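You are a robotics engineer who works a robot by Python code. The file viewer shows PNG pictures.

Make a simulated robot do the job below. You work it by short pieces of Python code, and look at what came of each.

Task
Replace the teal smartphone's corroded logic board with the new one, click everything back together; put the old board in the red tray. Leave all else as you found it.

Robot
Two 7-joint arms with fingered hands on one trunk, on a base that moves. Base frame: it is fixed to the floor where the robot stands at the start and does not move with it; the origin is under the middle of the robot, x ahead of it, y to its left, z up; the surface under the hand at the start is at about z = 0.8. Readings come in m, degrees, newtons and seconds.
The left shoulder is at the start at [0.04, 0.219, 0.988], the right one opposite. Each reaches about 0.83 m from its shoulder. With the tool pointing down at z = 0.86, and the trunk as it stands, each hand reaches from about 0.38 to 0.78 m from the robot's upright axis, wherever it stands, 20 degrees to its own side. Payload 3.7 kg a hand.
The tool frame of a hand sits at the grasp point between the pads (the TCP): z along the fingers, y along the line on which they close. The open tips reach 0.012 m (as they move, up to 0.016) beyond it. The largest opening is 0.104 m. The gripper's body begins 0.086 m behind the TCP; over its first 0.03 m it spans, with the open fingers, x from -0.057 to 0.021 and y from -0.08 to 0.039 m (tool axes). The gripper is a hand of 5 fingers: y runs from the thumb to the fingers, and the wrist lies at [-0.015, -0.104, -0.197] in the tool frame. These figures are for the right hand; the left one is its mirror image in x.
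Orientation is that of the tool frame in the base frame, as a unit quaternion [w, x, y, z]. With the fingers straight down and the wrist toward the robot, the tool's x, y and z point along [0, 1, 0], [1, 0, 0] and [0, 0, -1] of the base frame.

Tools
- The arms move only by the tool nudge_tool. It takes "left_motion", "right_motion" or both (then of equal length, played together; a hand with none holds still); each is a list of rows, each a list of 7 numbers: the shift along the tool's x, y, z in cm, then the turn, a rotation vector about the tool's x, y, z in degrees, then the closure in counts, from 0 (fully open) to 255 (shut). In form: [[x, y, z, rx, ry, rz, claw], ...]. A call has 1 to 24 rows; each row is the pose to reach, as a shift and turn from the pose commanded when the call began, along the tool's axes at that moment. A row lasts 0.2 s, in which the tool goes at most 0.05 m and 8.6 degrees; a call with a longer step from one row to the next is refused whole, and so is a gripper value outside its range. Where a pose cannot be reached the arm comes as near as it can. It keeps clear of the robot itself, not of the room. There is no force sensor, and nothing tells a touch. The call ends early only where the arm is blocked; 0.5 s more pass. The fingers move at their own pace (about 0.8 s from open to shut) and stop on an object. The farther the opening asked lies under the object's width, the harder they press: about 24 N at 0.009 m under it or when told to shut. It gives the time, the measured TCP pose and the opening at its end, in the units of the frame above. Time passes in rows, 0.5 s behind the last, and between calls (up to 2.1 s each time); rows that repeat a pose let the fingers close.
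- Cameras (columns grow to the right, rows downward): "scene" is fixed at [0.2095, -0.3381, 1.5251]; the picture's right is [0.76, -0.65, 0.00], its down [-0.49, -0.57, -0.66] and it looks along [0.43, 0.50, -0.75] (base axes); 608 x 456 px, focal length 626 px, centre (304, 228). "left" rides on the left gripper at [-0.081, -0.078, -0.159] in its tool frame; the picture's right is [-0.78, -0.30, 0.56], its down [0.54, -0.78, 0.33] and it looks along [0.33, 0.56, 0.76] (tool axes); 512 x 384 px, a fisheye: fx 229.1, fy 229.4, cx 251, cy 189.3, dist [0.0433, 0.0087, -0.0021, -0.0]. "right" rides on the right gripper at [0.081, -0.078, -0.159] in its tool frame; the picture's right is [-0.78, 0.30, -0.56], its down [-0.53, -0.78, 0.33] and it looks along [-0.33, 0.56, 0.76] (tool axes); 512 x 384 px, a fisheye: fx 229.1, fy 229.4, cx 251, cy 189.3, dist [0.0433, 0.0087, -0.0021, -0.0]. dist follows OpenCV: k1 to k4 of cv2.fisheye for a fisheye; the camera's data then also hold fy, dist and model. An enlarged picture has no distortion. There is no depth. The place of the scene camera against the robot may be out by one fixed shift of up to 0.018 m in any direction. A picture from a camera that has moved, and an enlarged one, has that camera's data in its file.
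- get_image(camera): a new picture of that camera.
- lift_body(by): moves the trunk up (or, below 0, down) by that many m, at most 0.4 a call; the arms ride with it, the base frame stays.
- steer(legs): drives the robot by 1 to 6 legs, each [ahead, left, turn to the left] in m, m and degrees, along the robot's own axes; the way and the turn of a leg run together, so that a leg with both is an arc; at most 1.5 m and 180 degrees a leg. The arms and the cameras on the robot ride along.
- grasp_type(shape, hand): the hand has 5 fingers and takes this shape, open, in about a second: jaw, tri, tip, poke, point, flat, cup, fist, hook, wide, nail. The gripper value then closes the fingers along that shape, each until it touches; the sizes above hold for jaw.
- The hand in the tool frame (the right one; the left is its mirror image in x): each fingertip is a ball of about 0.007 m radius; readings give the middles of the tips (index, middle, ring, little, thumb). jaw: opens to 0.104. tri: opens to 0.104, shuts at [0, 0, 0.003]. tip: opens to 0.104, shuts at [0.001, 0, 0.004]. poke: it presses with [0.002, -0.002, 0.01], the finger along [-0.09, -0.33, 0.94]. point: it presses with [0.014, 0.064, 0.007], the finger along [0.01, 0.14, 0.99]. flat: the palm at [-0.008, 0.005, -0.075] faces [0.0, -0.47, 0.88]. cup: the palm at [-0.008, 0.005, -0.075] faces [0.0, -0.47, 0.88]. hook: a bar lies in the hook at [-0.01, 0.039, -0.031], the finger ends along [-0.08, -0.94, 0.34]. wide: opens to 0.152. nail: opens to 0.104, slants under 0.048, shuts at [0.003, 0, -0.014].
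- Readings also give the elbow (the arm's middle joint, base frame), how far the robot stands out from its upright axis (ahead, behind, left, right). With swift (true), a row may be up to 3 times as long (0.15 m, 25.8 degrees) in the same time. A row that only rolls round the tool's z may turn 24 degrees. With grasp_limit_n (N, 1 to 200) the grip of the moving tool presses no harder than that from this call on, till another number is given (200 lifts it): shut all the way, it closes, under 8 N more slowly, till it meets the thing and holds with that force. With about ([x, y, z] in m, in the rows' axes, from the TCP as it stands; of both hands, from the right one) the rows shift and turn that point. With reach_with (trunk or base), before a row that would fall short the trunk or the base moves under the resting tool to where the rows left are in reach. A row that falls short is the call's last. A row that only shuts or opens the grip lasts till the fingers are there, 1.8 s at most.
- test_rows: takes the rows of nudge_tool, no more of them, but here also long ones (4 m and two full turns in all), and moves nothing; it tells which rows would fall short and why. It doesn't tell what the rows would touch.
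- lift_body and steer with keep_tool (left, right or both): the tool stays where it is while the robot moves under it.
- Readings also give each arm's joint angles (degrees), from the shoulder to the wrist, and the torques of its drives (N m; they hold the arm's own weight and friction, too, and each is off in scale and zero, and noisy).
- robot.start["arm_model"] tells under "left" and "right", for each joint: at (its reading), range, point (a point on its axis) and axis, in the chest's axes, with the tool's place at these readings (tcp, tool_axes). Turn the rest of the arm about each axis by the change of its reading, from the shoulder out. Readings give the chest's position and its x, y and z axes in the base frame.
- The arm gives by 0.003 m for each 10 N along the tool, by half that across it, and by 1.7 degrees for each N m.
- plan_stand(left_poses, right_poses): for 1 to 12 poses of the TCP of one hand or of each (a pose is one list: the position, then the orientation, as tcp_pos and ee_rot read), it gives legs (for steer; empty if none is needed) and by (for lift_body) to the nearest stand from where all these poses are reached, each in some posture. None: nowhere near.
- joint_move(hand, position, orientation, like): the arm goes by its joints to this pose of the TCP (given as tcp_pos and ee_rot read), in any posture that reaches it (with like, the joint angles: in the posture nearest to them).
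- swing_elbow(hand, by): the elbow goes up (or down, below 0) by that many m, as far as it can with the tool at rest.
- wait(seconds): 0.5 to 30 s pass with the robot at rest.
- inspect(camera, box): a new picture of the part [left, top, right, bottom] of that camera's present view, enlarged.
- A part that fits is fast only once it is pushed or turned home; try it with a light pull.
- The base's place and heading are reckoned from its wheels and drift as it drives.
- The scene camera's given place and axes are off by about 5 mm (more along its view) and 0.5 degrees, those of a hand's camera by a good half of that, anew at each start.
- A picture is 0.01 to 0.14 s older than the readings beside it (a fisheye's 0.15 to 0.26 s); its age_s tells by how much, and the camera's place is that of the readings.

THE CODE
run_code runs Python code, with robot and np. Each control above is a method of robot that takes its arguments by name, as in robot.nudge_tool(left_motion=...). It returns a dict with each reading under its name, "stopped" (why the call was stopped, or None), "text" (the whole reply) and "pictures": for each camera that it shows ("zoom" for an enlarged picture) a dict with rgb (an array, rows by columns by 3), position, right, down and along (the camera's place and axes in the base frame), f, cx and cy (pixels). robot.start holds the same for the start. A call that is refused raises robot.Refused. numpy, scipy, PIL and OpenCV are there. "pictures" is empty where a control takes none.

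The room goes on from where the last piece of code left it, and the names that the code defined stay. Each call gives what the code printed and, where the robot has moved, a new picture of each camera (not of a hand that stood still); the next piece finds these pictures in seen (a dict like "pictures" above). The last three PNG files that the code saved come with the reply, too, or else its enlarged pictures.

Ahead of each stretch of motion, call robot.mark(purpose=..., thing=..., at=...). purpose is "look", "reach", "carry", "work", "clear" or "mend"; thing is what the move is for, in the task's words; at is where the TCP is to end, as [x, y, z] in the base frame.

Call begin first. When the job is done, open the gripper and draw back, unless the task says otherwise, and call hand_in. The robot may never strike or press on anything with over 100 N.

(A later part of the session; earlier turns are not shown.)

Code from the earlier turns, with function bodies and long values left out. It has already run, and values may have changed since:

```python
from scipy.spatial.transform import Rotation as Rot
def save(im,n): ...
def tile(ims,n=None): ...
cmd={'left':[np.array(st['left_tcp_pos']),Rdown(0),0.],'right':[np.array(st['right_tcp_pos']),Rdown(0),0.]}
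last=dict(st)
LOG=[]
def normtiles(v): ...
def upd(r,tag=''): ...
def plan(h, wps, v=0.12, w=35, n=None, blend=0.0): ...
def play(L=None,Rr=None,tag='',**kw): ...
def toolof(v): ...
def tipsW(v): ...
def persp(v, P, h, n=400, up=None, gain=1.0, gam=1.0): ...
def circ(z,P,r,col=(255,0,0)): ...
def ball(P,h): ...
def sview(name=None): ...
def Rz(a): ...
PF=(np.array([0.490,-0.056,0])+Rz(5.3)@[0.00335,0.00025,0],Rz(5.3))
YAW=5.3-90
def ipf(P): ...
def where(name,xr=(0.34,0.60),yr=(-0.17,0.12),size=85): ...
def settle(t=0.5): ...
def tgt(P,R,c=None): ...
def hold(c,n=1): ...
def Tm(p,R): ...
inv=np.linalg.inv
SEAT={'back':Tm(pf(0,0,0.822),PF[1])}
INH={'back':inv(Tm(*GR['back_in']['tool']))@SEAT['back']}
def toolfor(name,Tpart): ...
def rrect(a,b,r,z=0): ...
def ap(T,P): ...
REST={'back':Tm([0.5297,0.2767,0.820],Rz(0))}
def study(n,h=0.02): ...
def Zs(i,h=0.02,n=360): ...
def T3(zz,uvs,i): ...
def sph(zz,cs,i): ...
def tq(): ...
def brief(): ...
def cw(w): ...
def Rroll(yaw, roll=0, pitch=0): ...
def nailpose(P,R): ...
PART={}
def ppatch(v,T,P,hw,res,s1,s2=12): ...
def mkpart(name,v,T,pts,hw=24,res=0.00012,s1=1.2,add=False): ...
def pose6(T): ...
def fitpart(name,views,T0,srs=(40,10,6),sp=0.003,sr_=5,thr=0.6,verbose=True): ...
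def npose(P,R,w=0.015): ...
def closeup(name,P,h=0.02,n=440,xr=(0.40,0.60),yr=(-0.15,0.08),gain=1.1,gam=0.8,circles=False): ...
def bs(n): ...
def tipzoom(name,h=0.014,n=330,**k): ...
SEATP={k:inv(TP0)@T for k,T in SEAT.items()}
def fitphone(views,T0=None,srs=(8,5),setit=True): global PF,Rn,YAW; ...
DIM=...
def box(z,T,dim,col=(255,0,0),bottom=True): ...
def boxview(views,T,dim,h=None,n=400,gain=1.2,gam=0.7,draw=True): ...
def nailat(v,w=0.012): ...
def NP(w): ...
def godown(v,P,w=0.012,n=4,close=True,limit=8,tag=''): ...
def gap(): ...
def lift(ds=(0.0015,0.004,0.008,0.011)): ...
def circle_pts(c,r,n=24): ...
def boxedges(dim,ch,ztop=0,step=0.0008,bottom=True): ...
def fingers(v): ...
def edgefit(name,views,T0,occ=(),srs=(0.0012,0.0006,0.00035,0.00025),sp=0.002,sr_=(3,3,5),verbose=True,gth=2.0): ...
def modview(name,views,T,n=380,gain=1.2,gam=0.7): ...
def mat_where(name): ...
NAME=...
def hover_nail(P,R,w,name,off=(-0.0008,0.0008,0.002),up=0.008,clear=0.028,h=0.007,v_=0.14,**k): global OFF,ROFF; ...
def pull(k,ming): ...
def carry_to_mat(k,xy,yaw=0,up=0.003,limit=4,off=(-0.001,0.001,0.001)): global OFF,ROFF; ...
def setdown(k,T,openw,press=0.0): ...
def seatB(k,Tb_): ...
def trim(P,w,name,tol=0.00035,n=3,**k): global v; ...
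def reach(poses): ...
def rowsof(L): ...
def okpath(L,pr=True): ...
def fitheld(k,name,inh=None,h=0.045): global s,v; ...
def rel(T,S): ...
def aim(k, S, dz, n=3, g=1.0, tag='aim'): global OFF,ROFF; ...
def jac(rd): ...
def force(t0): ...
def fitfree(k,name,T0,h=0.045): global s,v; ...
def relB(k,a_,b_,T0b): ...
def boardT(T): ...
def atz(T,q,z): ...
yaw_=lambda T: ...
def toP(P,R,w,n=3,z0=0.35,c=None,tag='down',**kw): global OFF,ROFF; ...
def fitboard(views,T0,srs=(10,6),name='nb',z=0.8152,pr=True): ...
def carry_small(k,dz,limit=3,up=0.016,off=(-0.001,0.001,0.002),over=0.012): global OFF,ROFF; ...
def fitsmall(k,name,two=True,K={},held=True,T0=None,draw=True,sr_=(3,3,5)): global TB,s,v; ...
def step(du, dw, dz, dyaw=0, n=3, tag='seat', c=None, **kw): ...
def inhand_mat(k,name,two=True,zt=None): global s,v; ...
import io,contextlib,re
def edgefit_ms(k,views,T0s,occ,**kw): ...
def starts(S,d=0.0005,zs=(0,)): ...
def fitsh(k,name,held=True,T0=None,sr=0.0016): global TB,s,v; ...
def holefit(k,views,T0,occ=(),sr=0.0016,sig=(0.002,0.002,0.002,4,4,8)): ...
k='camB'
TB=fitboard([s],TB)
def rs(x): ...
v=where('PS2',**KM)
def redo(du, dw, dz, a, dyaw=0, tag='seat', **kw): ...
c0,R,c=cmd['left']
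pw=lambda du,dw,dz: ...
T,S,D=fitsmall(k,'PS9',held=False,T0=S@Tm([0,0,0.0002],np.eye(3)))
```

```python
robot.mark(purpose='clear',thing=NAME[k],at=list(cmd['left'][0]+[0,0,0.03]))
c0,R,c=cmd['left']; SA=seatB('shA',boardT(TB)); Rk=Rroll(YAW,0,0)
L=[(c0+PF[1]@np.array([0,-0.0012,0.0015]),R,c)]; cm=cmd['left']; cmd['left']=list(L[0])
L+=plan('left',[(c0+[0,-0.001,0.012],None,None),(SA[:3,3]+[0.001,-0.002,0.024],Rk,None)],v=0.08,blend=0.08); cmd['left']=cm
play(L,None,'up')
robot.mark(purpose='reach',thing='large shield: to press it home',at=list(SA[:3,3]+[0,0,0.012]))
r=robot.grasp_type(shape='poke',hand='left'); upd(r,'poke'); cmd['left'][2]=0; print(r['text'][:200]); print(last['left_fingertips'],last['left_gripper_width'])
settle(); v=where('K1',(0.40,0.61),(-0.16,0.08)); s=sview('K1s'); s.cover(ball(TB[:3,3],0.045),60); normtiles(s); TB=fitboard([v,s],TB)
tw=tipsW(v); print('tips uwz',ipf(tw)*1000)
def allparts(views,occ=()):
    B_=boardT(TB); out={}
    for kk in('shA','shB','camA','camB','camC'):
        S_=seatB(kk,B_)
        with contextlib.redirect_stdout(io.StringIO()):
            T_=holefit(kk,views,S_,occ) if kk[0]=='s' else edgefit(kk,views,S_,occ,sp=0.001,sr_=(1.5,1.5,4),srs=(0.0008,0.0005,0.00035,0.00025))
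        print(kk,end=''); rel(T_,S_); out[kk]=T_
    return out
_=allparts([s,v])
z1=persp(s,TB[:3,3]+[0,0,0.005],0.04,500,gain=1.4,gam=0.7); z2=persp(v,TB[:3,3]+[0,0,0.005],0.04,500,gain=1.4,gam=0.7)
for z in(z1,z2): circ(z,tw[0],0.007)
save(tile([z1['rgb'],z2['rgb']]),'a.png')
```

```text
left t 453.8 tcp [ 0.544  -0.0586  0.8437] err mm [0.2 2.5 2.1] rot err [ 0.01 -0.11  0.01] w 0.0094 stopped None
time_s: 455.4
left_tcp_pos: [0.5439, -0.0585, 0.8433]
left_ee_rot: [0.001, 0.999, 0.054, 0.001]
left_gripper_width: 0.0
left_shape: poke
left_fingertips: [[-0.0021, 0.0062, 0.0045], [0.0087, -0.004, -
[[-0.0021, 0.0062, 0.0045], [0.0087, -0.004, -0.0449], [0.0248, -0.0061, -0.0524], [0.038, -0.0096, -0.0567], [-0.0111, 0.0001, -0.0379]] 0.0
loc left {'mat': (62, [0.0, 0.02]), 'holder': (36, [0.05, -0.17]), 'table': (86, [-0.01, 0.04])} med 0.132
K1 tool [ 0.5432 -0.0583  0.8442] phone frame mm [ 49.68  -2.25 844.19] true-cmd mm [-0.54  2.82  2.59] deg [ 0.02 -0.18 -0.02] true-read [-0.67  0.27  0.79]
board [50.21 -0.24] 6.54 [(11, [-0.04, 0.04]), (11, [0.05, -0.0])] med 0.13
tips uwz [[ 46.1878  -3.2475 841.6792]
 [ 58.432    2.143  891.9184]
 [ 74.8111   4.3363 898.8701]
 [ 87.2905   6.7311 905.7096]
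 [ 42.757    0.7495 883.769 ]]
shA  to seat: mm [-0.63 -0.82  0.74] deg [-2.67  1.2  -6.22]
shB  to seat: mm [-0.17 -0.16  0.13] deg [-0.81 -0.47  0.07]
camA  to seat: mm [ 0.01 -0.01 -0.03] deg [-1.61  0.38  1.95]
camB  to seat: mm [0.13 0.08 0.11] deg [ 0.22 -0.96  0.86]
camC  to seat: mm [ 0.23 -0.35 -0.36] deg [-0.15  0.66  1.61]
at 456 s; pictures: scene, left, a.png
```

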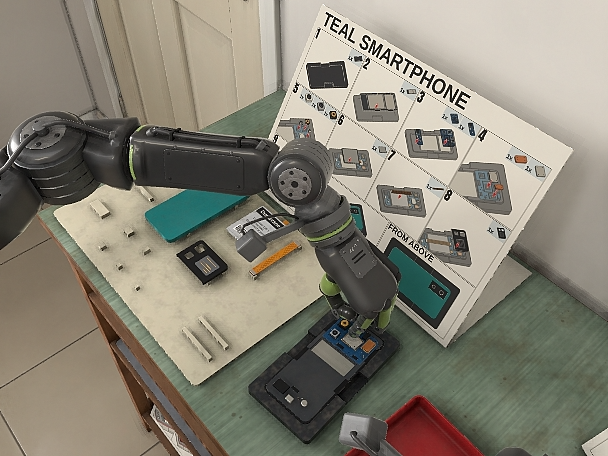

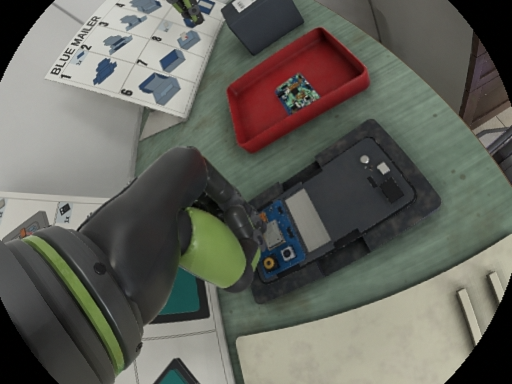

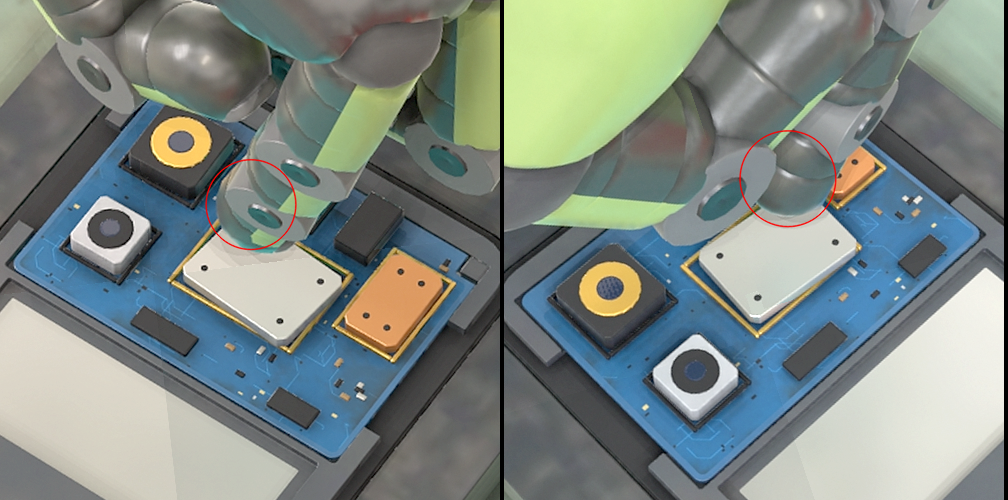

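```python
print(last['left_fingertips'][0],v.rd['left_fingertips'][0])
PK=np.array([-0.0025,0.0005,0.004])   # ball middle in the tool frame
SA=seatB('shA',boardT(TB)); TA_=_['shA']
Pc=ap(TA_,np.array([0.0,-0.0075,0])); print('contact',ap(inv(SA),Pc)*1000)
def ballto(P,dz,R=None): R=Rk if R is None else R; return tgt(np.array(P)+[0,0,0.007+dz]-R@PK,R,0)
robot.mark(purpose='mend',thing='large shield: slide it back into its frame',at=list(Pc+[0,0,0.011]))
OFF=np.array([-0.0008,0.002,0.0024]); ROFF=np.array([0,-0.1,0])
play(plan('left',[ballto(Pc,0.008),ballto(Pc,0.002)],v=0.06,blend=0.05),None,'to shA'); settle(); t0=tq()
v=where('K2',(0.40,0.61),(-0.16,0.08)); s=sview('K2s'); s.cover(ball(TB[:3,3],0.045),60); normtiles(s); TB=fitboard([v,s],TB)
p,R=toolof(v); B=p+R@PK; print(last['left_fingertips'][0],'ball rel contact',ap(inv(SA),B)*1000-ap(inv(SA),Pc)*1000)
z1=persp(s,Pc+[0,0,0.005],0.018,450,gain=1.4,gam=0.7); z2=persp(v,Pc+[0,0,0.005],0.018,450,gain=1.4,gam=0.7)
for z in(z1,z2): circ(z,B,0.007)
save(tile([z1['rgb'],z2['rgb']]),'a.png')
```

```text
[-0.0035, 0.001, 0.0025] [-0.0035, 0.001, 0.0025]
contact [-1.4366 -8.2651  1.1003]
left t 456.8 tcp [ 0.5451 -0.0669  0.8294] err mm [-0.4  1.9  0.1] rot err [0.11 0.02 0.13] w 0.0 stopped None
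loc left {'mat': (59, [0.01, -0.01]), 'holder': (36, [0.05, -0.16]), 'table': (94, [-0.02, 0.02])} med 0.119
K2 tool [ 0.5446 -0.0667  0.8312] phone frame mm [ 50.16 -10.68 831.2 ] true-cmd mm [-0.89  2.14  1.9 ] deg [ 0.16 -0.07 -0.04] true-read [-0.3   0.44  1.6 ]
board [50.23 -0.23] 6.53 [(10, [-0.05, 0.02]), (12, [0.04, 0.01])] med 0.12
[-0.0023, 0.0021, 0.0024] ball rel contact [-0.0769  0.1665  8.5019]
at 457 s; pictures: scene, left, a.png
```

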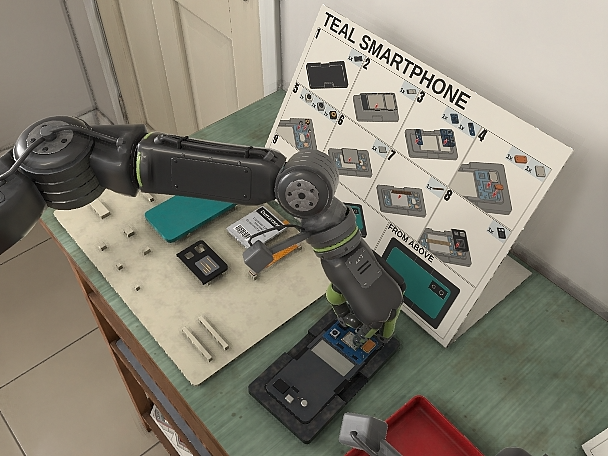

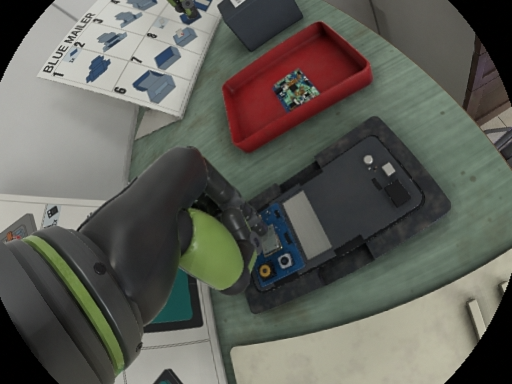

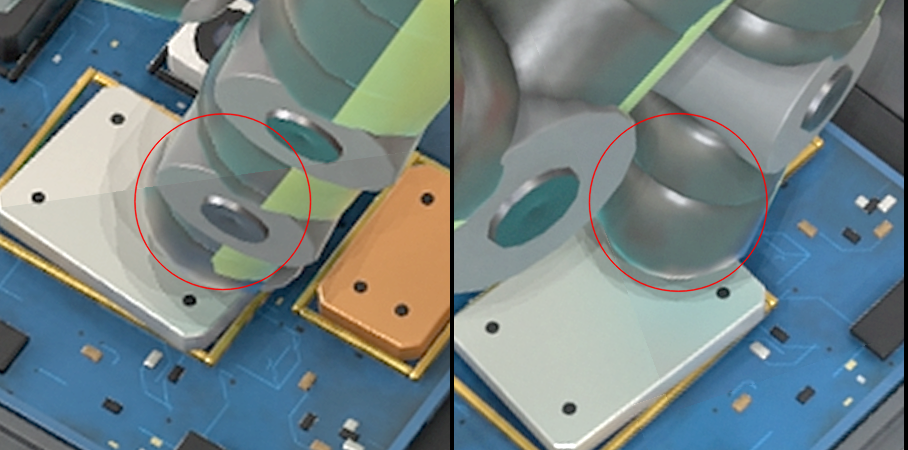

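```python
c0,R,c=cmd['left']; pw=lambda du,dw,dz:c0+PF[1]@np.array([du,dw,dz])/1000
play([(pw(0,-1.6,-1.0),R,0),(pw(0,-1.8,-3.0),R,0),(pw(0,-1.8,-4.0),R,0)],None,'touch shA'); settle(); force(t0)
def lookA(name,T0,kk='shA',h=0.02):
    global v,s,TB
    v=where(name,(0.40,0.61),(-0.16,0.08)); s=sview(name+'s'); s.cover(ball(TB[:3,3],0.045),60); normtiles(s); TB=fitboard([v,s],TB); S_=seatB(kk,boardT(TB))
    p,R=toolof(v); B=p+R@np.array(last['left_fingertips'][0]); print('ball in seat',ap(inv(S_),B)*1000)
    T_=holefit(kk,[s,v],T0) if kk[0]=='s' else edgefit(kk,[s,v],T0,[(B,0.0075)]); rel(T_,S_)
    save(tile([persp(q,S_[:3,3],h,480,gain=1.4,gam=0.7)['rgb'] for q in(s,v)]),'a.png'); return T_
TA_=lookA('K3',TA_)
```

```text
left t 458.3 tcp [ 0.5437 -0.0703  0.8282] err mm [-2.   0.3  2.9] rot err [ 0.   -0.1   0.01] w 0.0 stopped None
  F on hand [-0.6  0.2  1.5] Fz only 1.3
loc left {'mat': (57, [-0.02, -0.01]), 'holder': (36, [0.0, -0.1]), 'table': (77, [-0.0, 0.02])} med 0.141
K3 tool [ 0.5443 -0.069   0.8282] phone frame mm [ 49.62 -12.98 828.23] true-cmd mm [-1.38  1.59  2.93] deg [ 0.14 -0.1  -0.05] true-read [0.7  1.2  0.03]
board [50.2  -0.21] 6.58 [(12, [-0.08, -0.01]), (11, [0.04, 0.02])] med 0.16
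ball in seat [ -1.8863 -12.0255   8.222 ]
shA holes [0, 0, 0, 1, 1, 1] [0.13 0.02 0.02 0.1  0.02 0.05]
  to seat: mm [-1.02 -1.12  0.98] deg [-0.54 -0.56 -5.68]
at 459 s; pictures: scene, left, a.png
```

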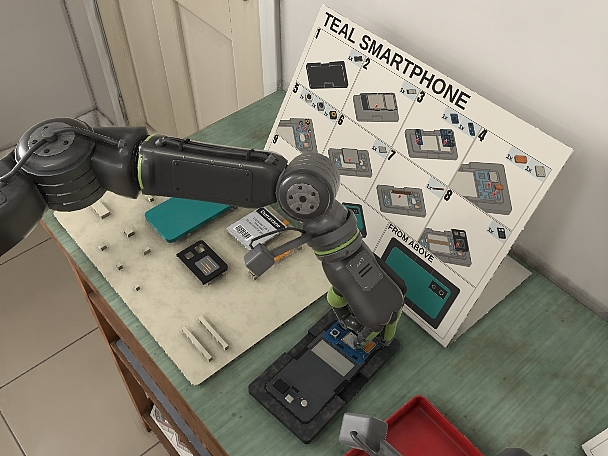

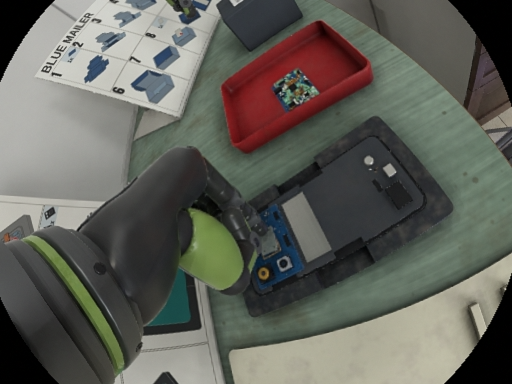

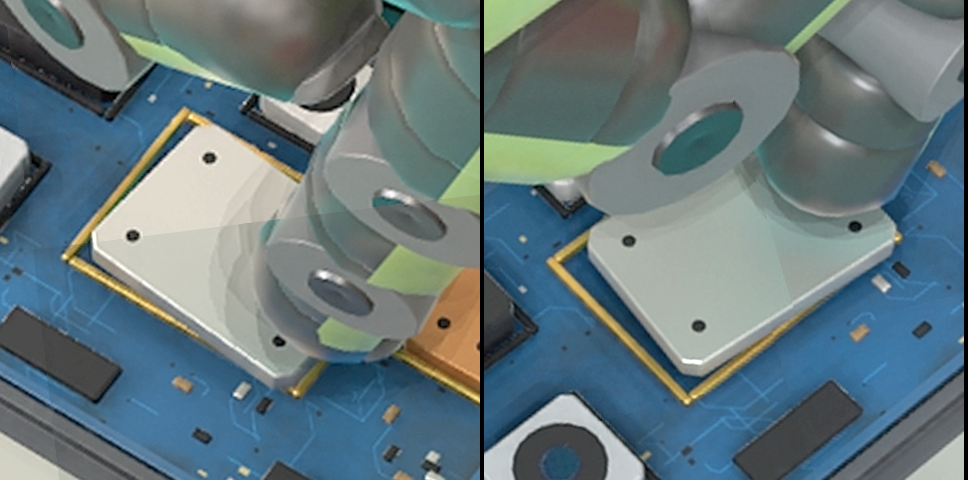

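```python
SA=seatB('shA',boardT(TB)); c0,R,c=cmd['left']; L=[]
for f in(0.25,0.55,0.85,1.0):
    a=6.5*f; C=TA_[:3,3]; d=(SA[:3,3]-C+PF[1]@np.array([0.0003,0.0008,0]))*f; d[2]=-0.0003*f
    L.append((C+Rz(a)@(c0-C)+d,Rz(a)@R,0))
play(L,None,'drag shA'); settle(); force(t0)
TA_=lookA('K4',SA@Tm([0,0,0.0005],Rz(-1.5)))
```

```text
left t 460.0 tcp [ 0.5468 -0.0674  0.8273] err mm [-1.1  0.6  2.3] rot err [ 0.32  0.28 -0.05] w 0.0 stopped None
  F on hand [-1.1 -1.5  1.5] Fz only 1.4
loc left {'mat': (44, [-0.01, 0.0]), 'holder': (37, [-0.0, -0.09]), 'table': (88, [0.0, 0.02])} med 0.13
K4 tool [ 0.5473 -0.0664  0.827 ] phone frame mm [ 52.85 -10.74 826.95] true-cmd mm [-0.63  1.6   1.95] deg [ 0.29  0.17 -0.18] true-read [ 0.38  1.17 -0.15]
board [50.33  0.29] 6.62 [(11, [-0.04, -0.0]), (13, [0.05, 0.0])] med 0.16
ball in seat [ 1.1421 -8.3742  7.1609]
shA holes [0, 0, 0, 1, 1, 1] [0.07 0.04 0.01 0.07 0.01 0.05]
  to seat: mm [0.1  0.1  0.13] deg [-0.39 -0.35  0.89]
at 461 s; pictures: scene, left, a.png
```

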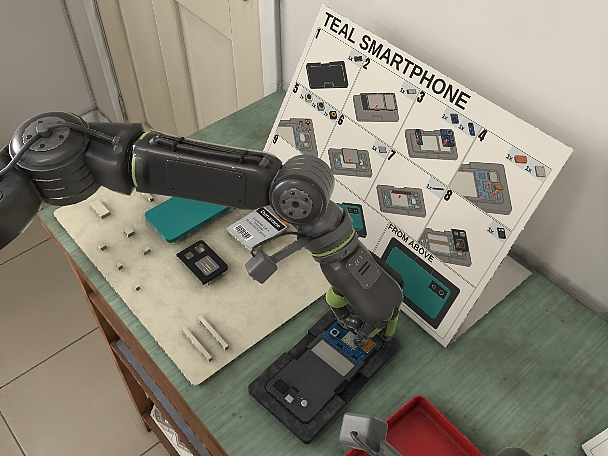

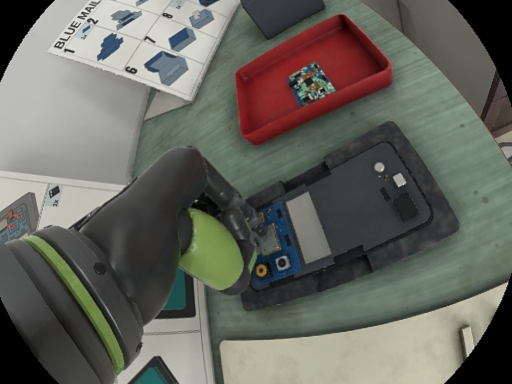

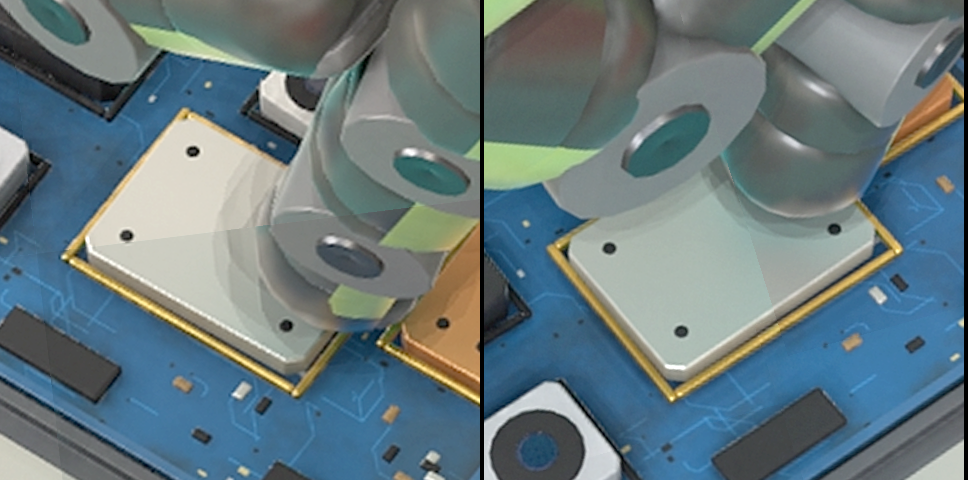

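```python
CP=np.array([-0.0025,0.0018,0.0097]); Rk=cmd['left'][1].copy(); OFF=np.array([-0.0008,0.0016,0.0022]); ROFF=np.zeros(3)
def pk(P,dz): return tgt(np.array(P)+[0,0,dz]-Rk@CP,Rk,0)
SA=seatB('shA',boardT(TB)); P=SA[:3,3]; c0=cmd['left'][0].copy()
robot.mark(purpose='work',thing='large shield: press it home',at=list(P-Rk@CP))
L=[(c0+[0,0,0.004],Rk,0),pk(P,0.004),pk(P,0.001),pk(P,-0.003),pk(P,-0.009),pk(P,-0.014),pk(P,-0.014)]
play(L,None,'press shA'); settle(); force(t0); brief()
TA_=lookA('K5',SA)
```

```text
left t 462.4 tcp [ 0.5453 -0.0569  0.8251] err mm [-0.4  1.1 14. ] rot err [-0.66 -0.29  0.18] w 0.0 stopped None
  F on hand [-0.1  1.6 22.1] Fz only 21.7
  z 0.8254 cmd 0.8111 idx [-0.0033 -0.0037  0.0012] th [-0.006  -0.0029 -0.0404] tq [ 6.67 -0.82  0.11  1.74 -0.65 -0.89 -0.29]
loc left {'mat': (55, [-0.0, 0.01]), 'holder': (36, [0.03, -0.12]), 'table': (93, [-0.01, 0.03])} med 0.126
K5 tool [ 0.5452 -0.0582  0.8271] phone frame mm [ 51.65  -2.34 827.11] true-cmd mm [-0.48 -0.26 16.02] deg [-0.53 -0.26  0.03] true-read [ 0.09 -1.81  1.71]
board [50.18  0.29] 6.42 [(10, [0.03, -0.06]), (13, [0.01, 0.02])] med 0.13
ball in seat [-1.091   3.4853  8.2733]
shA holes [0, 0, 0, 1, 1, 1] [0.02 0.02 0.01 0.02 0.01 0.  ]
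  to seat: mm [-0.12  0.22 -0.16] deg [-0.07 -0.48 -0.02]
at 463 s; pictures: scene, left, a.png
```

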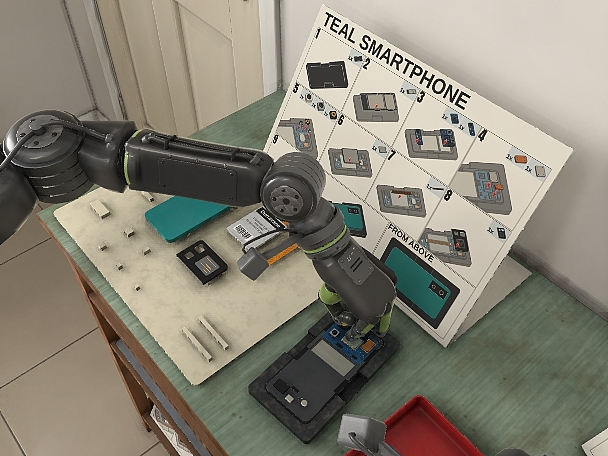

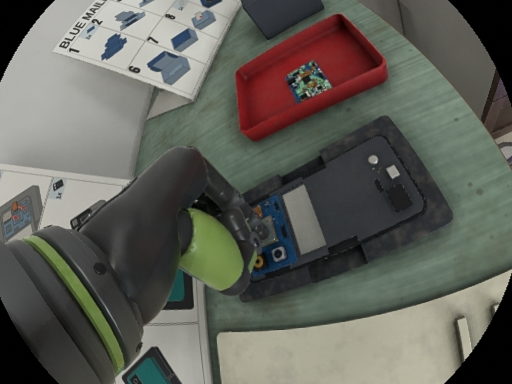

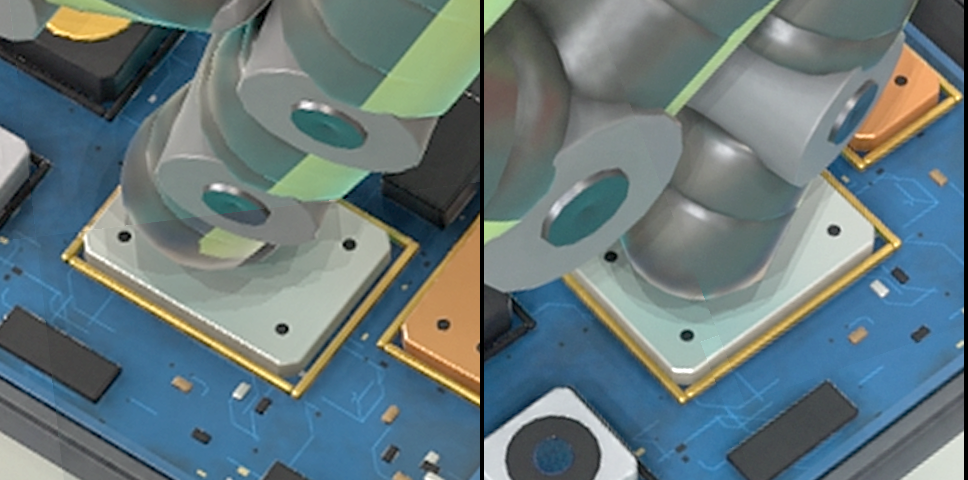

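```python
BC=np.array([-0.0025,0.0013,0.0027]); Rk0=Rk.copy(); Rk=Rroll(-80,-17,-3)
def pk(P,dz,R=None): R=Rk if R is None else R; return tgt(np.array(P)+[0,0,0.0072+dz]-R@BC,R,0)
B_=boardT(TB); Pn=seatB('shB',B_)[:3,3]; c0=cmd['left'][0].copy()
L=[(c0+[0,0,z],Rk0,0) for z in(0.005,0.011,0.016)]; cm=cmd['left']; cmd['left']=list(L[-1])
L+=plan('left',[(c0+[0,0,0.022],None,None),pk(Pn,0.007),pk(Pn,0.0025)],v=0.06,w=35,blend=0.08); cmd['left']=cm
robot.mark(purpose='work',thing='copper shield: press it home',at=list(pk(Pn,0)[0]))
if okpath(L): play(L,None,'to shB')
settle(); t0=tq(); T_=lookA('K6',seatB('shB',B_),'shB'); print(last['left_fingertips'][0]); p,R=toolof(v); e=ap(inv(seatB('shB',boardT(TB))),p+R@BC); print('BC in seat',e*1000)
_=allparts([s,v])
```

```text
8 every row is in reach left fingertips at the last pose, as now bent (base frame): [[0.552, -0.074, 0.826], [0.563, -0.057, 0.872],
left t 465.1 tcp [ 0.5556 -0.0775  0.8294] err mm [-0.2 -0.3  2.2] rot err [0.29 0.09 0.33] w 0.0 stopped None
loc left {'mat': (20, [0.0, 0.03]), 'holder': (37, [0.02, -0.12]), 'table': (78, [-0.01, 0.05])} med 0.129
K6 tool [ 0.5561 -0.0761  0.8303] phone frame mm [ 60.6  -21.27 830.34] true-cmd mm [0.3  1.09 3.17] deg [0.32 0.06 0.13] true-read [0.5  1.41 0.94]
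board [50.42 -0.24] 6.36 [(10, [-0.02, -0.02]), (13, [-0.03, 0.03])] med 0.19
ball in seat [ 0.0469  0.7874 10.3101]
shB holes [0, 0, 1, 1, 1] [0.03 0.03 0.08 0.01 0.07]
  to seat: mm [-0.23 -0.11  0.04] deg [ 1.26 -0.55  1.89]
[-0.0032, 0.0003, 0.0028]
BC in seat [ 0.8259 -0.0923 10.6556]
shA  to seat: mm [-0.03 -0.38  0.  ] deg [-0.09 -0.23 -0.15]
shB  to seat: mm [-0.23 -0.11  0.04] deg [ 1.26 -0.55  1.89]
camA  to seat: mm [-0.12 -0.06 -0.22] deg [-1.05  1.34  2.12]
camB  to seat: mm [0.02 0.25 0.07] deg [-0.14 -0.92  0.53]
camC  to seat: mm [-0.07 -0.14 -0.31] deg [-0.06  0.15 -3.25]
at 466 s; pictures: scene, left, a.png
```

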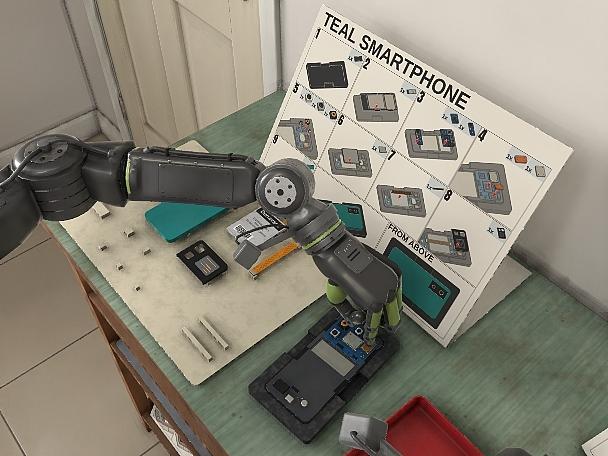

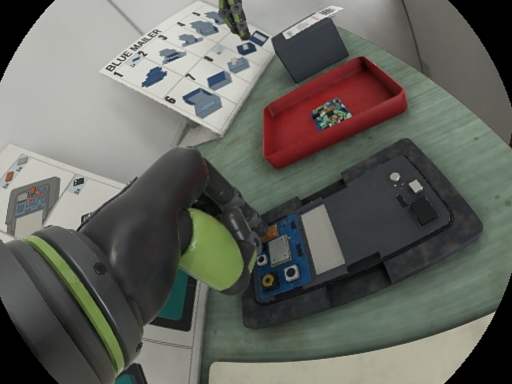

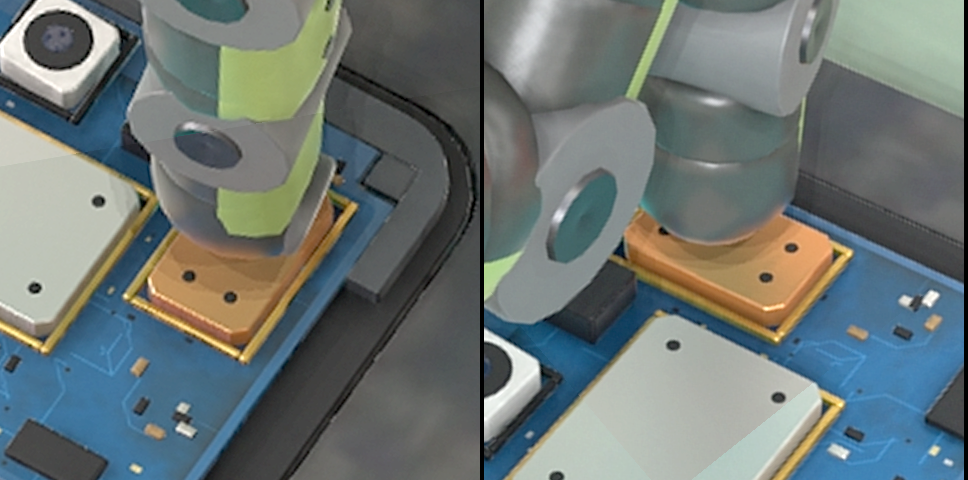

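```python
c0=cmd['left'][0].copy(); OFF=np.array([0.0,0.0011,0.0028]); ROFF=np.array([0.3,0.05,0.1])
L=[(c0+[0,0,z],cmd['left'][1],0) for z in(-0.003,-0.008,-0.013,-0.013)]
play(L,None,'press shB'); settle(); force(t0); print(last['left_fingertips'][0])
T_=lookA('K7',seatB('shB',boardT(TB)),'shB')
```

```text
left t 466.5 tcp [ 0.5553 -0.076   0.8249] err mm [-0.5  1.2 10.7] rot err [-0.51 -0.13  0.14] w 0.0 stopped None
  F on hand [-0.9 -0.1 14.6] Fz only 14.5
[-0.0017, -0.0013, 0.0021]
loc left {'mat': (13, [-0.13, 0.12]), 'holder': (34, [0.01, -0.12]), 'table': (87, [-0.0, 0.02])} med 0.126
K7 tool [ 0.5552 -0.0762  0.8261] phone frame mm [ 59.7  -21.27 826.11] true-cmd mm [-0.6   0.99 11.94] deg [-0.39 -0.1   0.13] true-read [-0.3   0.22  1.61]
board [50.44 -0.3 ] 6.33 [(10, [-0.05, -0.0]), (12, [0.05, -0.0])] med 0.17
ball in seat [0.5245 2.6568 6.2088]
shB holes [0, 1, 1] [0.07 0.06 0.  ]
  to seat: mm [-0.19 -0.43  0.05] deg [ 0.38  0.02 -1.  ]
at 467 s; pictures: scene, left, a.png
```

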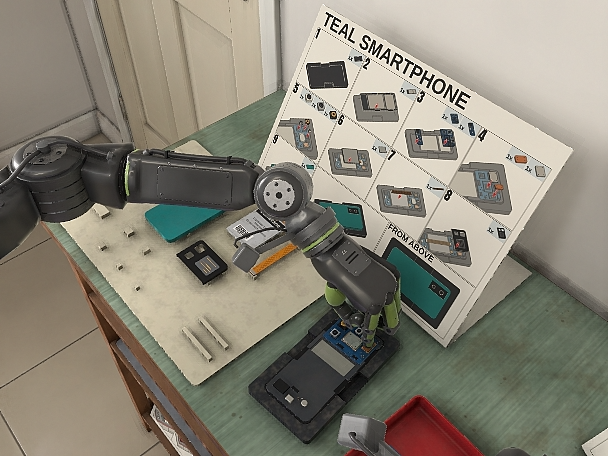

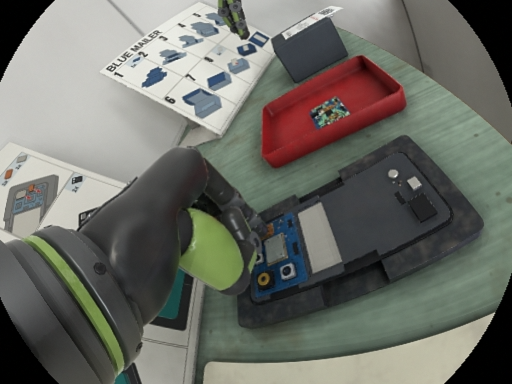

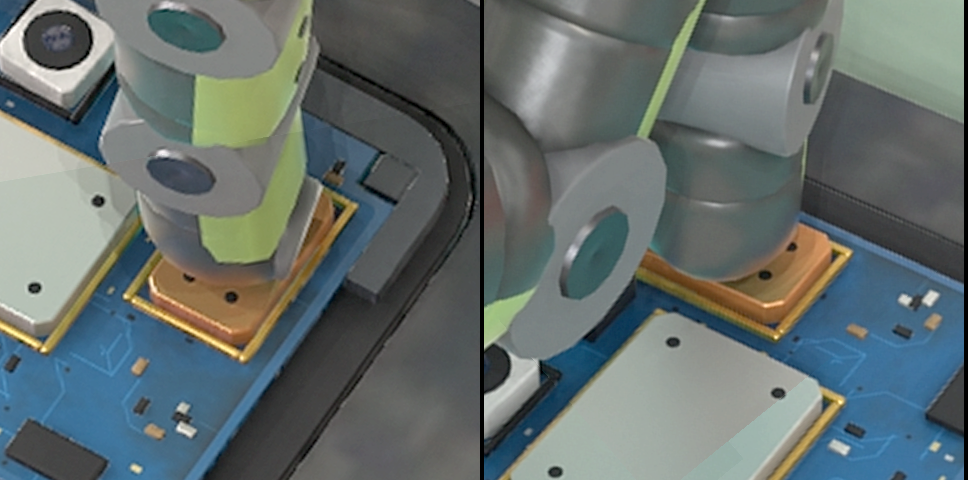

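```python
B_=boardT(TB); OFF=np.array([-0.0003,0.0011,0.0025]); ROFF=np.array([0.2,0.05,0.1])
def press_at(P,name,depth=0.010,clear=0.006,zsafe=None,unload=0.011,R=None):
    R=Rk if R is None else R; c0,R0,_=cmd['left']
    robot.mark(purpose='work',thing=name+': press it home',at=list(pk(P,0,R)[0]))
    L=[(c0+[0,0,unload*f],R0,0) for f in(0.45,1.0)] if unload else []
    cm=cmd['left']; cmd['left']=list(L[-1]) if L else cm; a=pk(P,clear,R); up=cmd['left'][0].copy(); up[2]=max(up[2]+0.004,a[0][2] if zsafe is None else zsafe)
    L+=plan('left',[(up,None,None),a,pk(P,0.001,R)],v=0.08,blend=0.05); cmd['left']=cm
    L+=[pk(P,-depth*f,R) for f in(0.3,0.7,1.0,1.0)]
    return play(L,None,'press '+name)
for kk in('camC','camA','camB'):
    P=ap(seatB(kk,B_),np.array([0,0.0004,0])); press_at(P,NAME[kk],clear=0.005); force(t0); print(last['left_fingertips'][0])
c0,R0,_=cmd['left']; robot.mark(purpose='clear',thing='silver camera',at=list(c0+[0,0.01,0.05]))
L=[(c0+[0,0,z],R0,0) for z in(0.005,0.011,0.017)]; cm=cmd['left']; cmd['left']=list(L[-1])
L+=plan('left',[(c0+[0,0,0.028],None,None),(c0+[0.004,0.035,0.05],Rroll(-85,-6,0),None)],v=0.12,blend=0.1); cmd['left']=cm
play(L,None,'up'); settle()
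v=where('K8',(0.40,0.61),(-0.16,0.12)); s=sview('K8s'); s.cover(ball(TB[:3,3],0.045),50); normtiles(s); v.cover(ball(TB[:3,3],0.035),50); normtiles(v); TB=fitboard([v,s],TB); _=allparts([s,v]); fitphone([s,v],setit=False)
save(tile([persp(q,TB[:3,3],0.04,520,gain=1.4,gam=0.7)['rgb'] for q in(s,v)]),'a.png')
```

```text
left t 469.5 tcp [ 0.5621 -0.0528  0.8256] err mm [ 0.7 -0.1 10.4] rot err [-0.52 -0.42  0.42] w 0.0 stopped None
  F on hand [ 0.4 -0.2 16.8] Fz only 16.9
[-0.0033, -0.0023, 0.0022]
left t 471.5 tcp [ 0.5547 -0.0315  0.8276] err mm [-0.  1. 11.] rot err [-0.53 -0.23  0.15] w 0.0 stopped None
  F on hand [ 1.5  0.4 15.1] Fz only 15.3
[-0.0016, 0.0011, 0.0032]
left t 473.6 tcp [ 0.5344 -0.0324  0.8269] err mm [-0.5  2.3 11. ] rot err [-0.41 -0.33  0.16] w 0.0 stopped None
  F on hand [ 2.8  0.4 13.9] Fz only 14.5
[-0.0016, 0.0011, 0.0032]
left t 475.6 tcp [0.5384 0.0009 0.8681] err mm [-0.5  0.6  2.2] rot err [ 0.03  0.14 -0.07] w 0.0 stopped None
loc left {'mat': (81, [-0.01, 0.04]), 'holder': (37, [-0.01, -0.23]), 'table': (95, [0.0, 0.01])} med 0.139
K8 tool [0.5381 0.0012 0.8689] phone frame mm [ 50.91  57.49 868.92] true-cmd mm [-0.81  0.89  3.05] deg [-0.01  0.07 -0.08] true-read [-0.36  0.41  0.72]
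board [49.81 -0.23] 6.41 [(10, [0.04, -0.11]), (14, [-0.04, -0.01])] med 0.16
shA  to seat: mm [-0.04 -0.36  0.06] deg [ 0.04 -0.31 -0.24]
shB  to seat: mm [ 0.23 -0.01  0.04] deg [ 0.26 -0.24  1.04]
camA  to seat: mm [-0.2  -0.31 -0.16] deg [-0.75  1.25  0.71]
camB  to seat: mm [-0.31  0.27  0.09] deg [-0.22 -1.19  0.04]
camC  to seat: mm [ 0.09 -0.13 -0.26] deg [ 0.28  0.25 -3.05]
phone moved mm [ 0.08 -0.09] deg 0.06 per view [(15, [-0.04, -0.16]), (23, [0.04, 0.07])] med 0.15
at 476 s; pictures: scene, left, a.png
```

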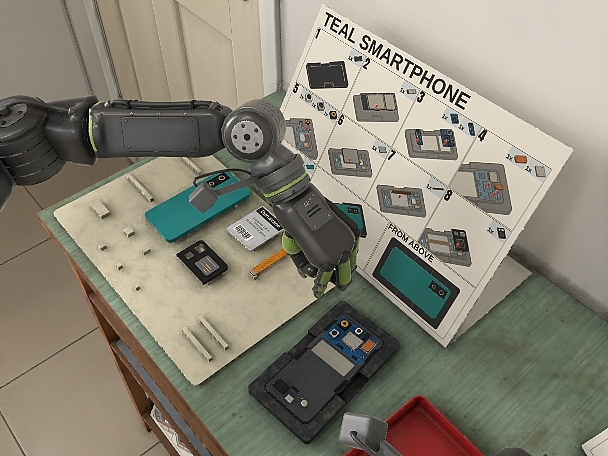

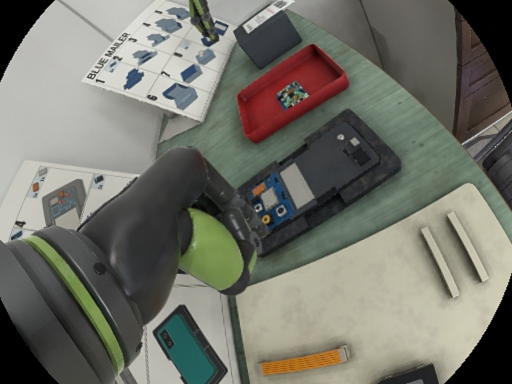

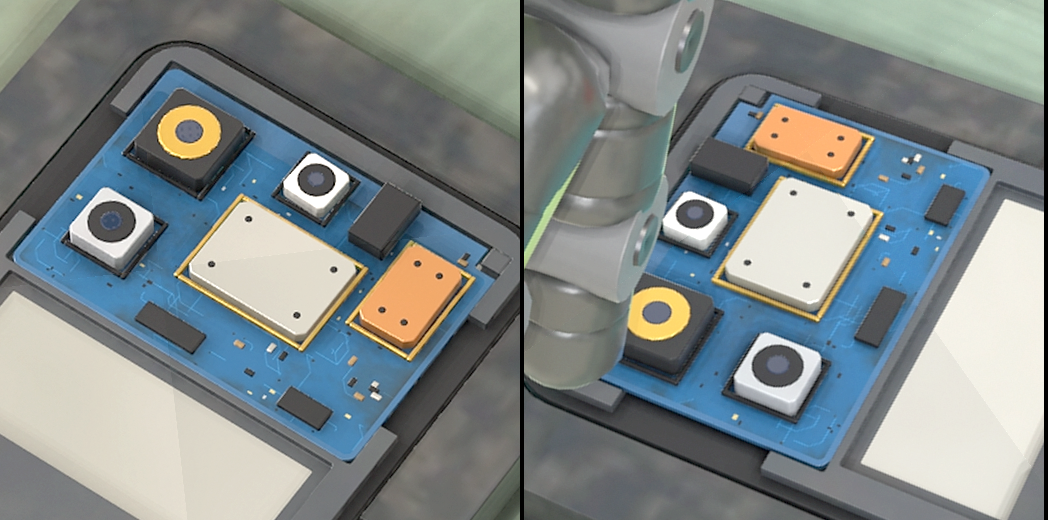

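```python
import inspect as _i
for k in ['batt','flex','bracket','back']:
    print(k,'REST',pose6(REST[k]) if k in REST else None)
    if k in INH: print('  INH',np.round(INH[k][:3,3]*1000,2),np.round(np.degrees(Rot.from_matrix(INH[k][:3,:3]).as_rotvec()),2))
    print('  SEAT',SEAT.get(k) if not isinstance(SEAT.get(k),np.ndarray) or SEAT[k].shape!=(4,4) else pose6(SEAT[k]))
    print('  nPART',len(PART.get(k,[])), DIM.get(k))
print(SEATP)
print(OFF,ROFF,cmd['left'])
for i,(t,r,c) in enumerate(LOG[:95]):
    print(i,t,np.round(c['left'][0],4),round(yaw_(c['left'][1]),1),c['left'][2], r.get('left_opening'))
```

```text
836 -0.0621  0.8184]  rot(deg; base) [0.   0.   6.06]
  nPART 13 None
flex REST uwz [ 79.65 169.46 816.29]  base [0.5549 0.1156 0.8163]  rot(deg; base) [ 0.06  0.25 -0.08]
  INH [-44.67  -0.67  -7.51] [179.77  -2.08  -2.63]
  SEAT uwz [-10.1   3.8 819.1]  base [ 0.4831 -0.0586  0.8191]  rot(deg; base) [0.   0.   6.06]
  nPART 6 None
bracket REST uwz [  2.28 241.8  817.75]  base [0.4703 0.1794 0.8178]  rot(deg; base) [-0.03 -0.23 -0.02]
  INH [-0.67  2.42  3.1 ] [-177.26   -0.1     2.88]
  SEAT uwz [ 50.   -0.  820.3]  base [ 0.5433 -0.0561  0.8203]  rot(deg; base) [0.   0.   6.06]
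  nPART 10 None
back REST uwz [ 71.63 332.53 820.6 ]  base [0.5297 0.2769 0.8206]  rot(deg; base) [0. 0. 0.]
  INH [-0.49  0.1   0.43] [179.82   0.36   0.05]
  SEAT uwz [  0.   0. 822.]  base [ 0.4936 -0.0613  0.822 ]  rot(deg; base) [0.   0.   6.06]
  nPART 0 None
{'back': array([[ 1.   , -0.   ,  0.   ,  0.   ],
       [-0.   ,  1.   ,  0.   ,  0.   ],
       [ 0.   ,  0.   ,  1.   ,  0.822],
       [ 0.   ,  0.   ,  0.   ,  1.   ]]), 'bracket': array([[ 1.    , -0.    ,  0.    ,  0.05  ],
       [-0.    ,  1.    ,  0.    ,  0.    ],
       [ 0.    ,  0.    ,  1.    ,  0.8203],
       [ 0.    ,  0.    ,  0.    ,  1.    ]]), 'flex': array([[ 1.    , -0.    ,  0.    , -0.0101],
       [-0.    ,  1.    ,  0.    ,  0.0038],
       [ 0.    ,  0.    ,  1.    ,  0.8191],
       [ 0.    ,  0.    ,  0.    ,  1.    ]]), 'batt': array([[ 1.    , -0.    ,  0.    , -0.01  ],
       [-0.    ,  1.    ,  0.    ,  0.0003],
       [ 0.    ,  0.    ,  1.    ,  0.8184],
       [ 0.    ,  0.    ,  0.    ,  1.    ]]), 'camA': array([[1.    , 0.    , 0.    , 0.0607],
       [0.    , 1.    , 0.    , 0.0215],
       [0.    , 0.    , 1.    , 0.8199],
       [0.    , 0.    , 0.    , 1.    ]]), 'camB': array([[1.    , 0.    , 0.    , 0.0413],
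       [0.    , 1.    , 0.    , 0.0215],
       [0.    , 0.    , 1.    , 0.8192],
       [0.    , 0.    , 0.    , 1.    ]]), 'camC': array([[1.    , 0.    , 0.    , 0.0653],
       [0.    , 1.    , 0.    , 0.0005],
       [0.    , 0.    , 1.    , 0.8185],
       [0.    , 0.    , 0.    , 1.    ]]), 'shA': array([[ 1.    ,  0.    ,  0.    ,  0.0491],
       [ 0.    ,  1.    ,  0.    , -0.0024],
       [ 0.    ,  0.    ,  1.    ,  0.8177],
       [ 0.    ,  0.    ,  0.    ,  1.    ]]), 'shB': array([[ 1.    ,  0.    ,  0.    ,  0.0571],
       [ 0.    ,  1.    ,  0.    , -0.0228],
       [ 0.    ,  0.    ,  1.    ,  0.8177],
       [ 0.    ,  0.    ,  0.    ,  1.    ]]), 'board': array([[1.    , 0.    , 0.    , 0.0502],
       [0.    , 1.    , 0.    , 0.0001],
       [0.    , 0.    , 1.    , 0.8155],
       [0.    , 0.    , 0.    , 1.    ]])}
[-0.0003  0.0011  0.0025] [0.2  0.05 0.1 ] [array([0.5389, 0.0003, 0.8659]), array([[ 0.9962,  0.0867,  0.0091],
       [ 0.0872, -0.9907, -0.1041],
       [-0.    ,  0.1045, -0.9945]]), 0.0]
0  [0.5391 0.134  0.9768] 90.0 0.0 None
1 w1 [0.515 0.04  0.93 ] 50.0 0.0 None
2 w2 [ 0.49  -0.055  0.875] 5.0 0.0 None
3 c1 [ 0.4933 -0.0563  0.84  ] 5.3 42.0 None
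4  [ 0.4933 -0.0563  0.84  ] 5.3 42.0 None
5 grip cover [ 0.4947 -0.0553  0.8219] 5.6 255 None
6 pull cover [ 0.4947 -0.0553  0.8339] 5.6 255.0 None
7 carry cover [0.5311 0.2767 0.8299] 0.3 255.0 None
8 wait [0.5311 0.2767 0.8299] 0.3 255.0 None
9 set cover [0.5309 0.2773 0.822 ] 0.2 40 None
10 to bracket [ 0.543  -0.051   0.8354] 5.3 52.0 None
11 wait [ 0.543  -0.051   0.8354] 5.3 52.0 None
12 grip bracket [ 0.5434 -0.0501  0.8215] 5.3 255 None
13 pull bracket [ 0.5434 -0.0501  0.8355] 5.3 255.0 None
14 up [ 0.5434 -0.0501  0.8475] 5.3 70.0 None
15  [ 0.5434 -0.0501  0.8475] 5.3 70.0 None
16 nail 79 [ 0.5434 -0.0501  0.8475] 5.3 62 None
17 wait [ 0.5434 -0.0501  0.8475] 5.3 62 None
18 down bracket [ 0.5426 -0.0512  0.8204] 5.4 66.0 None
19 wait [ 0.5426 -0.0512  0.8204] 5.4 66.0 None
20 grip bracket 2 [ 0.5426 -0.0512  0.8204] 5.4 255 None
21 unload [ 0.5426 -0.0512  0.8229] 5.4 255.0 None
22 wait [ 0.5426 -0.0512  0.8229] 5.4 255.0 None
23 pull [ 0.5426 -0.0512  0.8249] 5.4 255.0 None
24 pull [ 0.5426 -0.0512  0.8269] 5.4 255.0 None
25 up [ 0.5426 -0.0512  0.8429] 5.4 140 None
26 wait [ 0.5426 -0.0512  0.8429] 5.4 140 None
27 turn [ 0.5437 -0.0593  0.8221] 95.3 143.4375 None
28 wait [ 0.5437 -0.0593  0.8221] 95.3 143.4375 None
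29 nail bracket [ 0.5448 -0.0605  0.8081] 95.4 255 None
30 pull bracket [ 0.5448 -0.0605  0.8221] 95.4 255 None
31 turn back [ 0.5441 -0.0513  0.847 ] 5.3 51.4903846153846 None
32 wait [ 0.5441 -0.0513  0.847 ] 5.3 51.4903846153846 None
33 grip loose bracket [ 0.5481 -0.0499  0.8225] 4.5 255 None
34 lift bracket [ 0.5481 -0.0499  0.8365] 4.5 255 None
35 carry bracket [0.4716 0.1823 0.8275] 0.2 255.0 None
36 wait [0.4716 0.1823 0.8275] 0.2 255.0 None
37 set bracket [0.4711 0.1823 0.8189] 0.2 255.0 None
38 release bracket [0.4711 0.1823 0.8369] 0.2 76.0096153846154 None
39 to flex [ 0.4862 -0.0532  0.8205] 5.4 201.0576923076923 None
40 wait [ 0.4862 -0.0532  0.8205] 5.4 201.0576923076923 None
41 nail flex [ 0.4853 -0.0522  0.8087] 5.3 255 None
42 pull flex [ 0.4853 -0.0522  0.8227] 5.3 255 None
43 wait [ 0.4853 -0.0522  0.8227] 5.3 255 None
44 nail flex [ 0.4848 -0.0526  0.8058] 5.3 255 None
45 nail flex more [ 0.4848 -0.0526  0.8058] 5.3 255 None
46 to plug [ 0.5257 -0.0492  0.8124] 5.3 213.31730769230768 None
47 wait [ 0.5257 -0.0492  0.8124] 5.3 213.31730769230768 None
48 grip plug [ 0.5285 -0.0494  0.8077] 5.3 255 None
49 pull flex [ 0.5285 -0.0494  0.8187] 5.3 255 None
50 wait [ 0.5285 -0.0494  0.8187] 5.3 255 None
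51 carry flex [0.5997 0.114  0.811 ] -1.4 255.0 None
52 wait [0.5997 0.114  0.811 ] -1.4 255.0 None
53 set flex [0.6    0.114  0.8042] -1.4 203.50961538461536 None
54 to battery [ 0.4831 -0.0561  0.822 ] 5.3 117.69230769230766 None
55 wait [ 0.4831 -0.0561  0.822 ] 5.3 117.69230769230766 None
56 grip battery [ 0.4845 -0.0561  0.8119] 5.6 255 None
57 regrip battery [ 0.4845 -0.0569  0.8116] 5.6 255 None
58 pull battery [ 0.4845 -0.0569  0.8236] 5.6 255 None
59 wait [ 0.4845 -0.0569  0.8236] 5.6 255 None
60 lower battery [ 0.4845 -0.0569  0.8156] 5.6 112.78846153846153 None
61 up [ 0.4845 -0.0569  0.8246] 5.3 112.78846153846153 None
62 wait [ 0.4845 -0.0569  0.8246] 5.3 112.78846153846153 None
63 grip battery [ 0.4853 -0.0635  0.8122] 6.2 255 None
64 open [ 0.4853 -0.0635  0.8162] 6.2 112.78846153846153 None
65 down [ 0.4851 -0.0635  0.812 ] 6.2 112.78846153846153 None
66 wait [ 0.4851 -0.0635  0.812 ] 6.2 112.78846153846153 None
67 grip battery [ 0.4851 -0.0635  0.8112] 6.2 255 None
68 down [ 0.4851 -0.0634  0.8112] 6.1 118.91826923076923 None
69 wait [ 0.4851 -0.0634  0.8112] 6.1 118.91826923076923 None
70 grip battery [ 0.4851 -0.0634  0.8112] 6.1 255 None
71 lift battery [ 0.4851 -0.0634  0.8232] 6.1 255 None
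72 wait [ 0.4851 -0.0634  0.8232] 6.1 255 None
73 carry battery [0.5703 0.18   0.8185] -0.8 255.0 None
74 wait [0.5703 0.18   0.8185] -0.8 255.0 None
75 set battery [0.5707 0.1795 0.829 ] -0.8 110.33653846153847 None
76 to camB [ 0.5349 -0.0351  0.8144] 6.2 229.2548076923077 None
77 wait [ 0.5349 -0.0351  0.8144] 6.2 229.2548076923077 None
78  [ 0.5369 -0.0365  0.8074] 6.2 255 None
79 lift [ 0.5369 -0.0365  0.8184] 6.2 255 None
80 wait [ 0.5369 -0.0365  0.8184] 6.2 255 None
81 carry camB [0.4516 0.0669 0.8027] -3.9 255.0 None
82 wait [0.4516 0.0669 0.8027] -3.9 255.0 None
83 up [0.4516 0.0669 0.8727] -3.9 220.67307692307693 None
84 wait [0.4516 0.0669 0.8727] -3.9 220.67307692307693 None
85 to flipped [0.4519 0.052  0.8063] 39.4 226.8028846153846 None
86 wait [0.4519 0.052  0.8063] 39.4 226.8028846153846 None
87  [0.4518 0.0515 0.7975] 39.4 255 None
88 lift [0.4518 0.0515 0.8055] 39.4 255 None
89 turn over [0.4234 0.1587 0.8134] -5.0 255.0 None
90 wait [0.4234 0.1587 0.8134] -5.0 255.0 None
91 stand [0.4234 0.1587 0.8092] -5.0 210.8653846153846 None
92 wait [0.4234 0.1587 0.8092] -5.0 210.8653846153846 None
93 upright [0.433  0.1587 0.8163] -5.0 252.54807692307693 None
94 wait [0.433  0.1587 0.8163] -5.0 252.54807692307693 None
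at 476 s; pictures: none, as the robot has not moved
```

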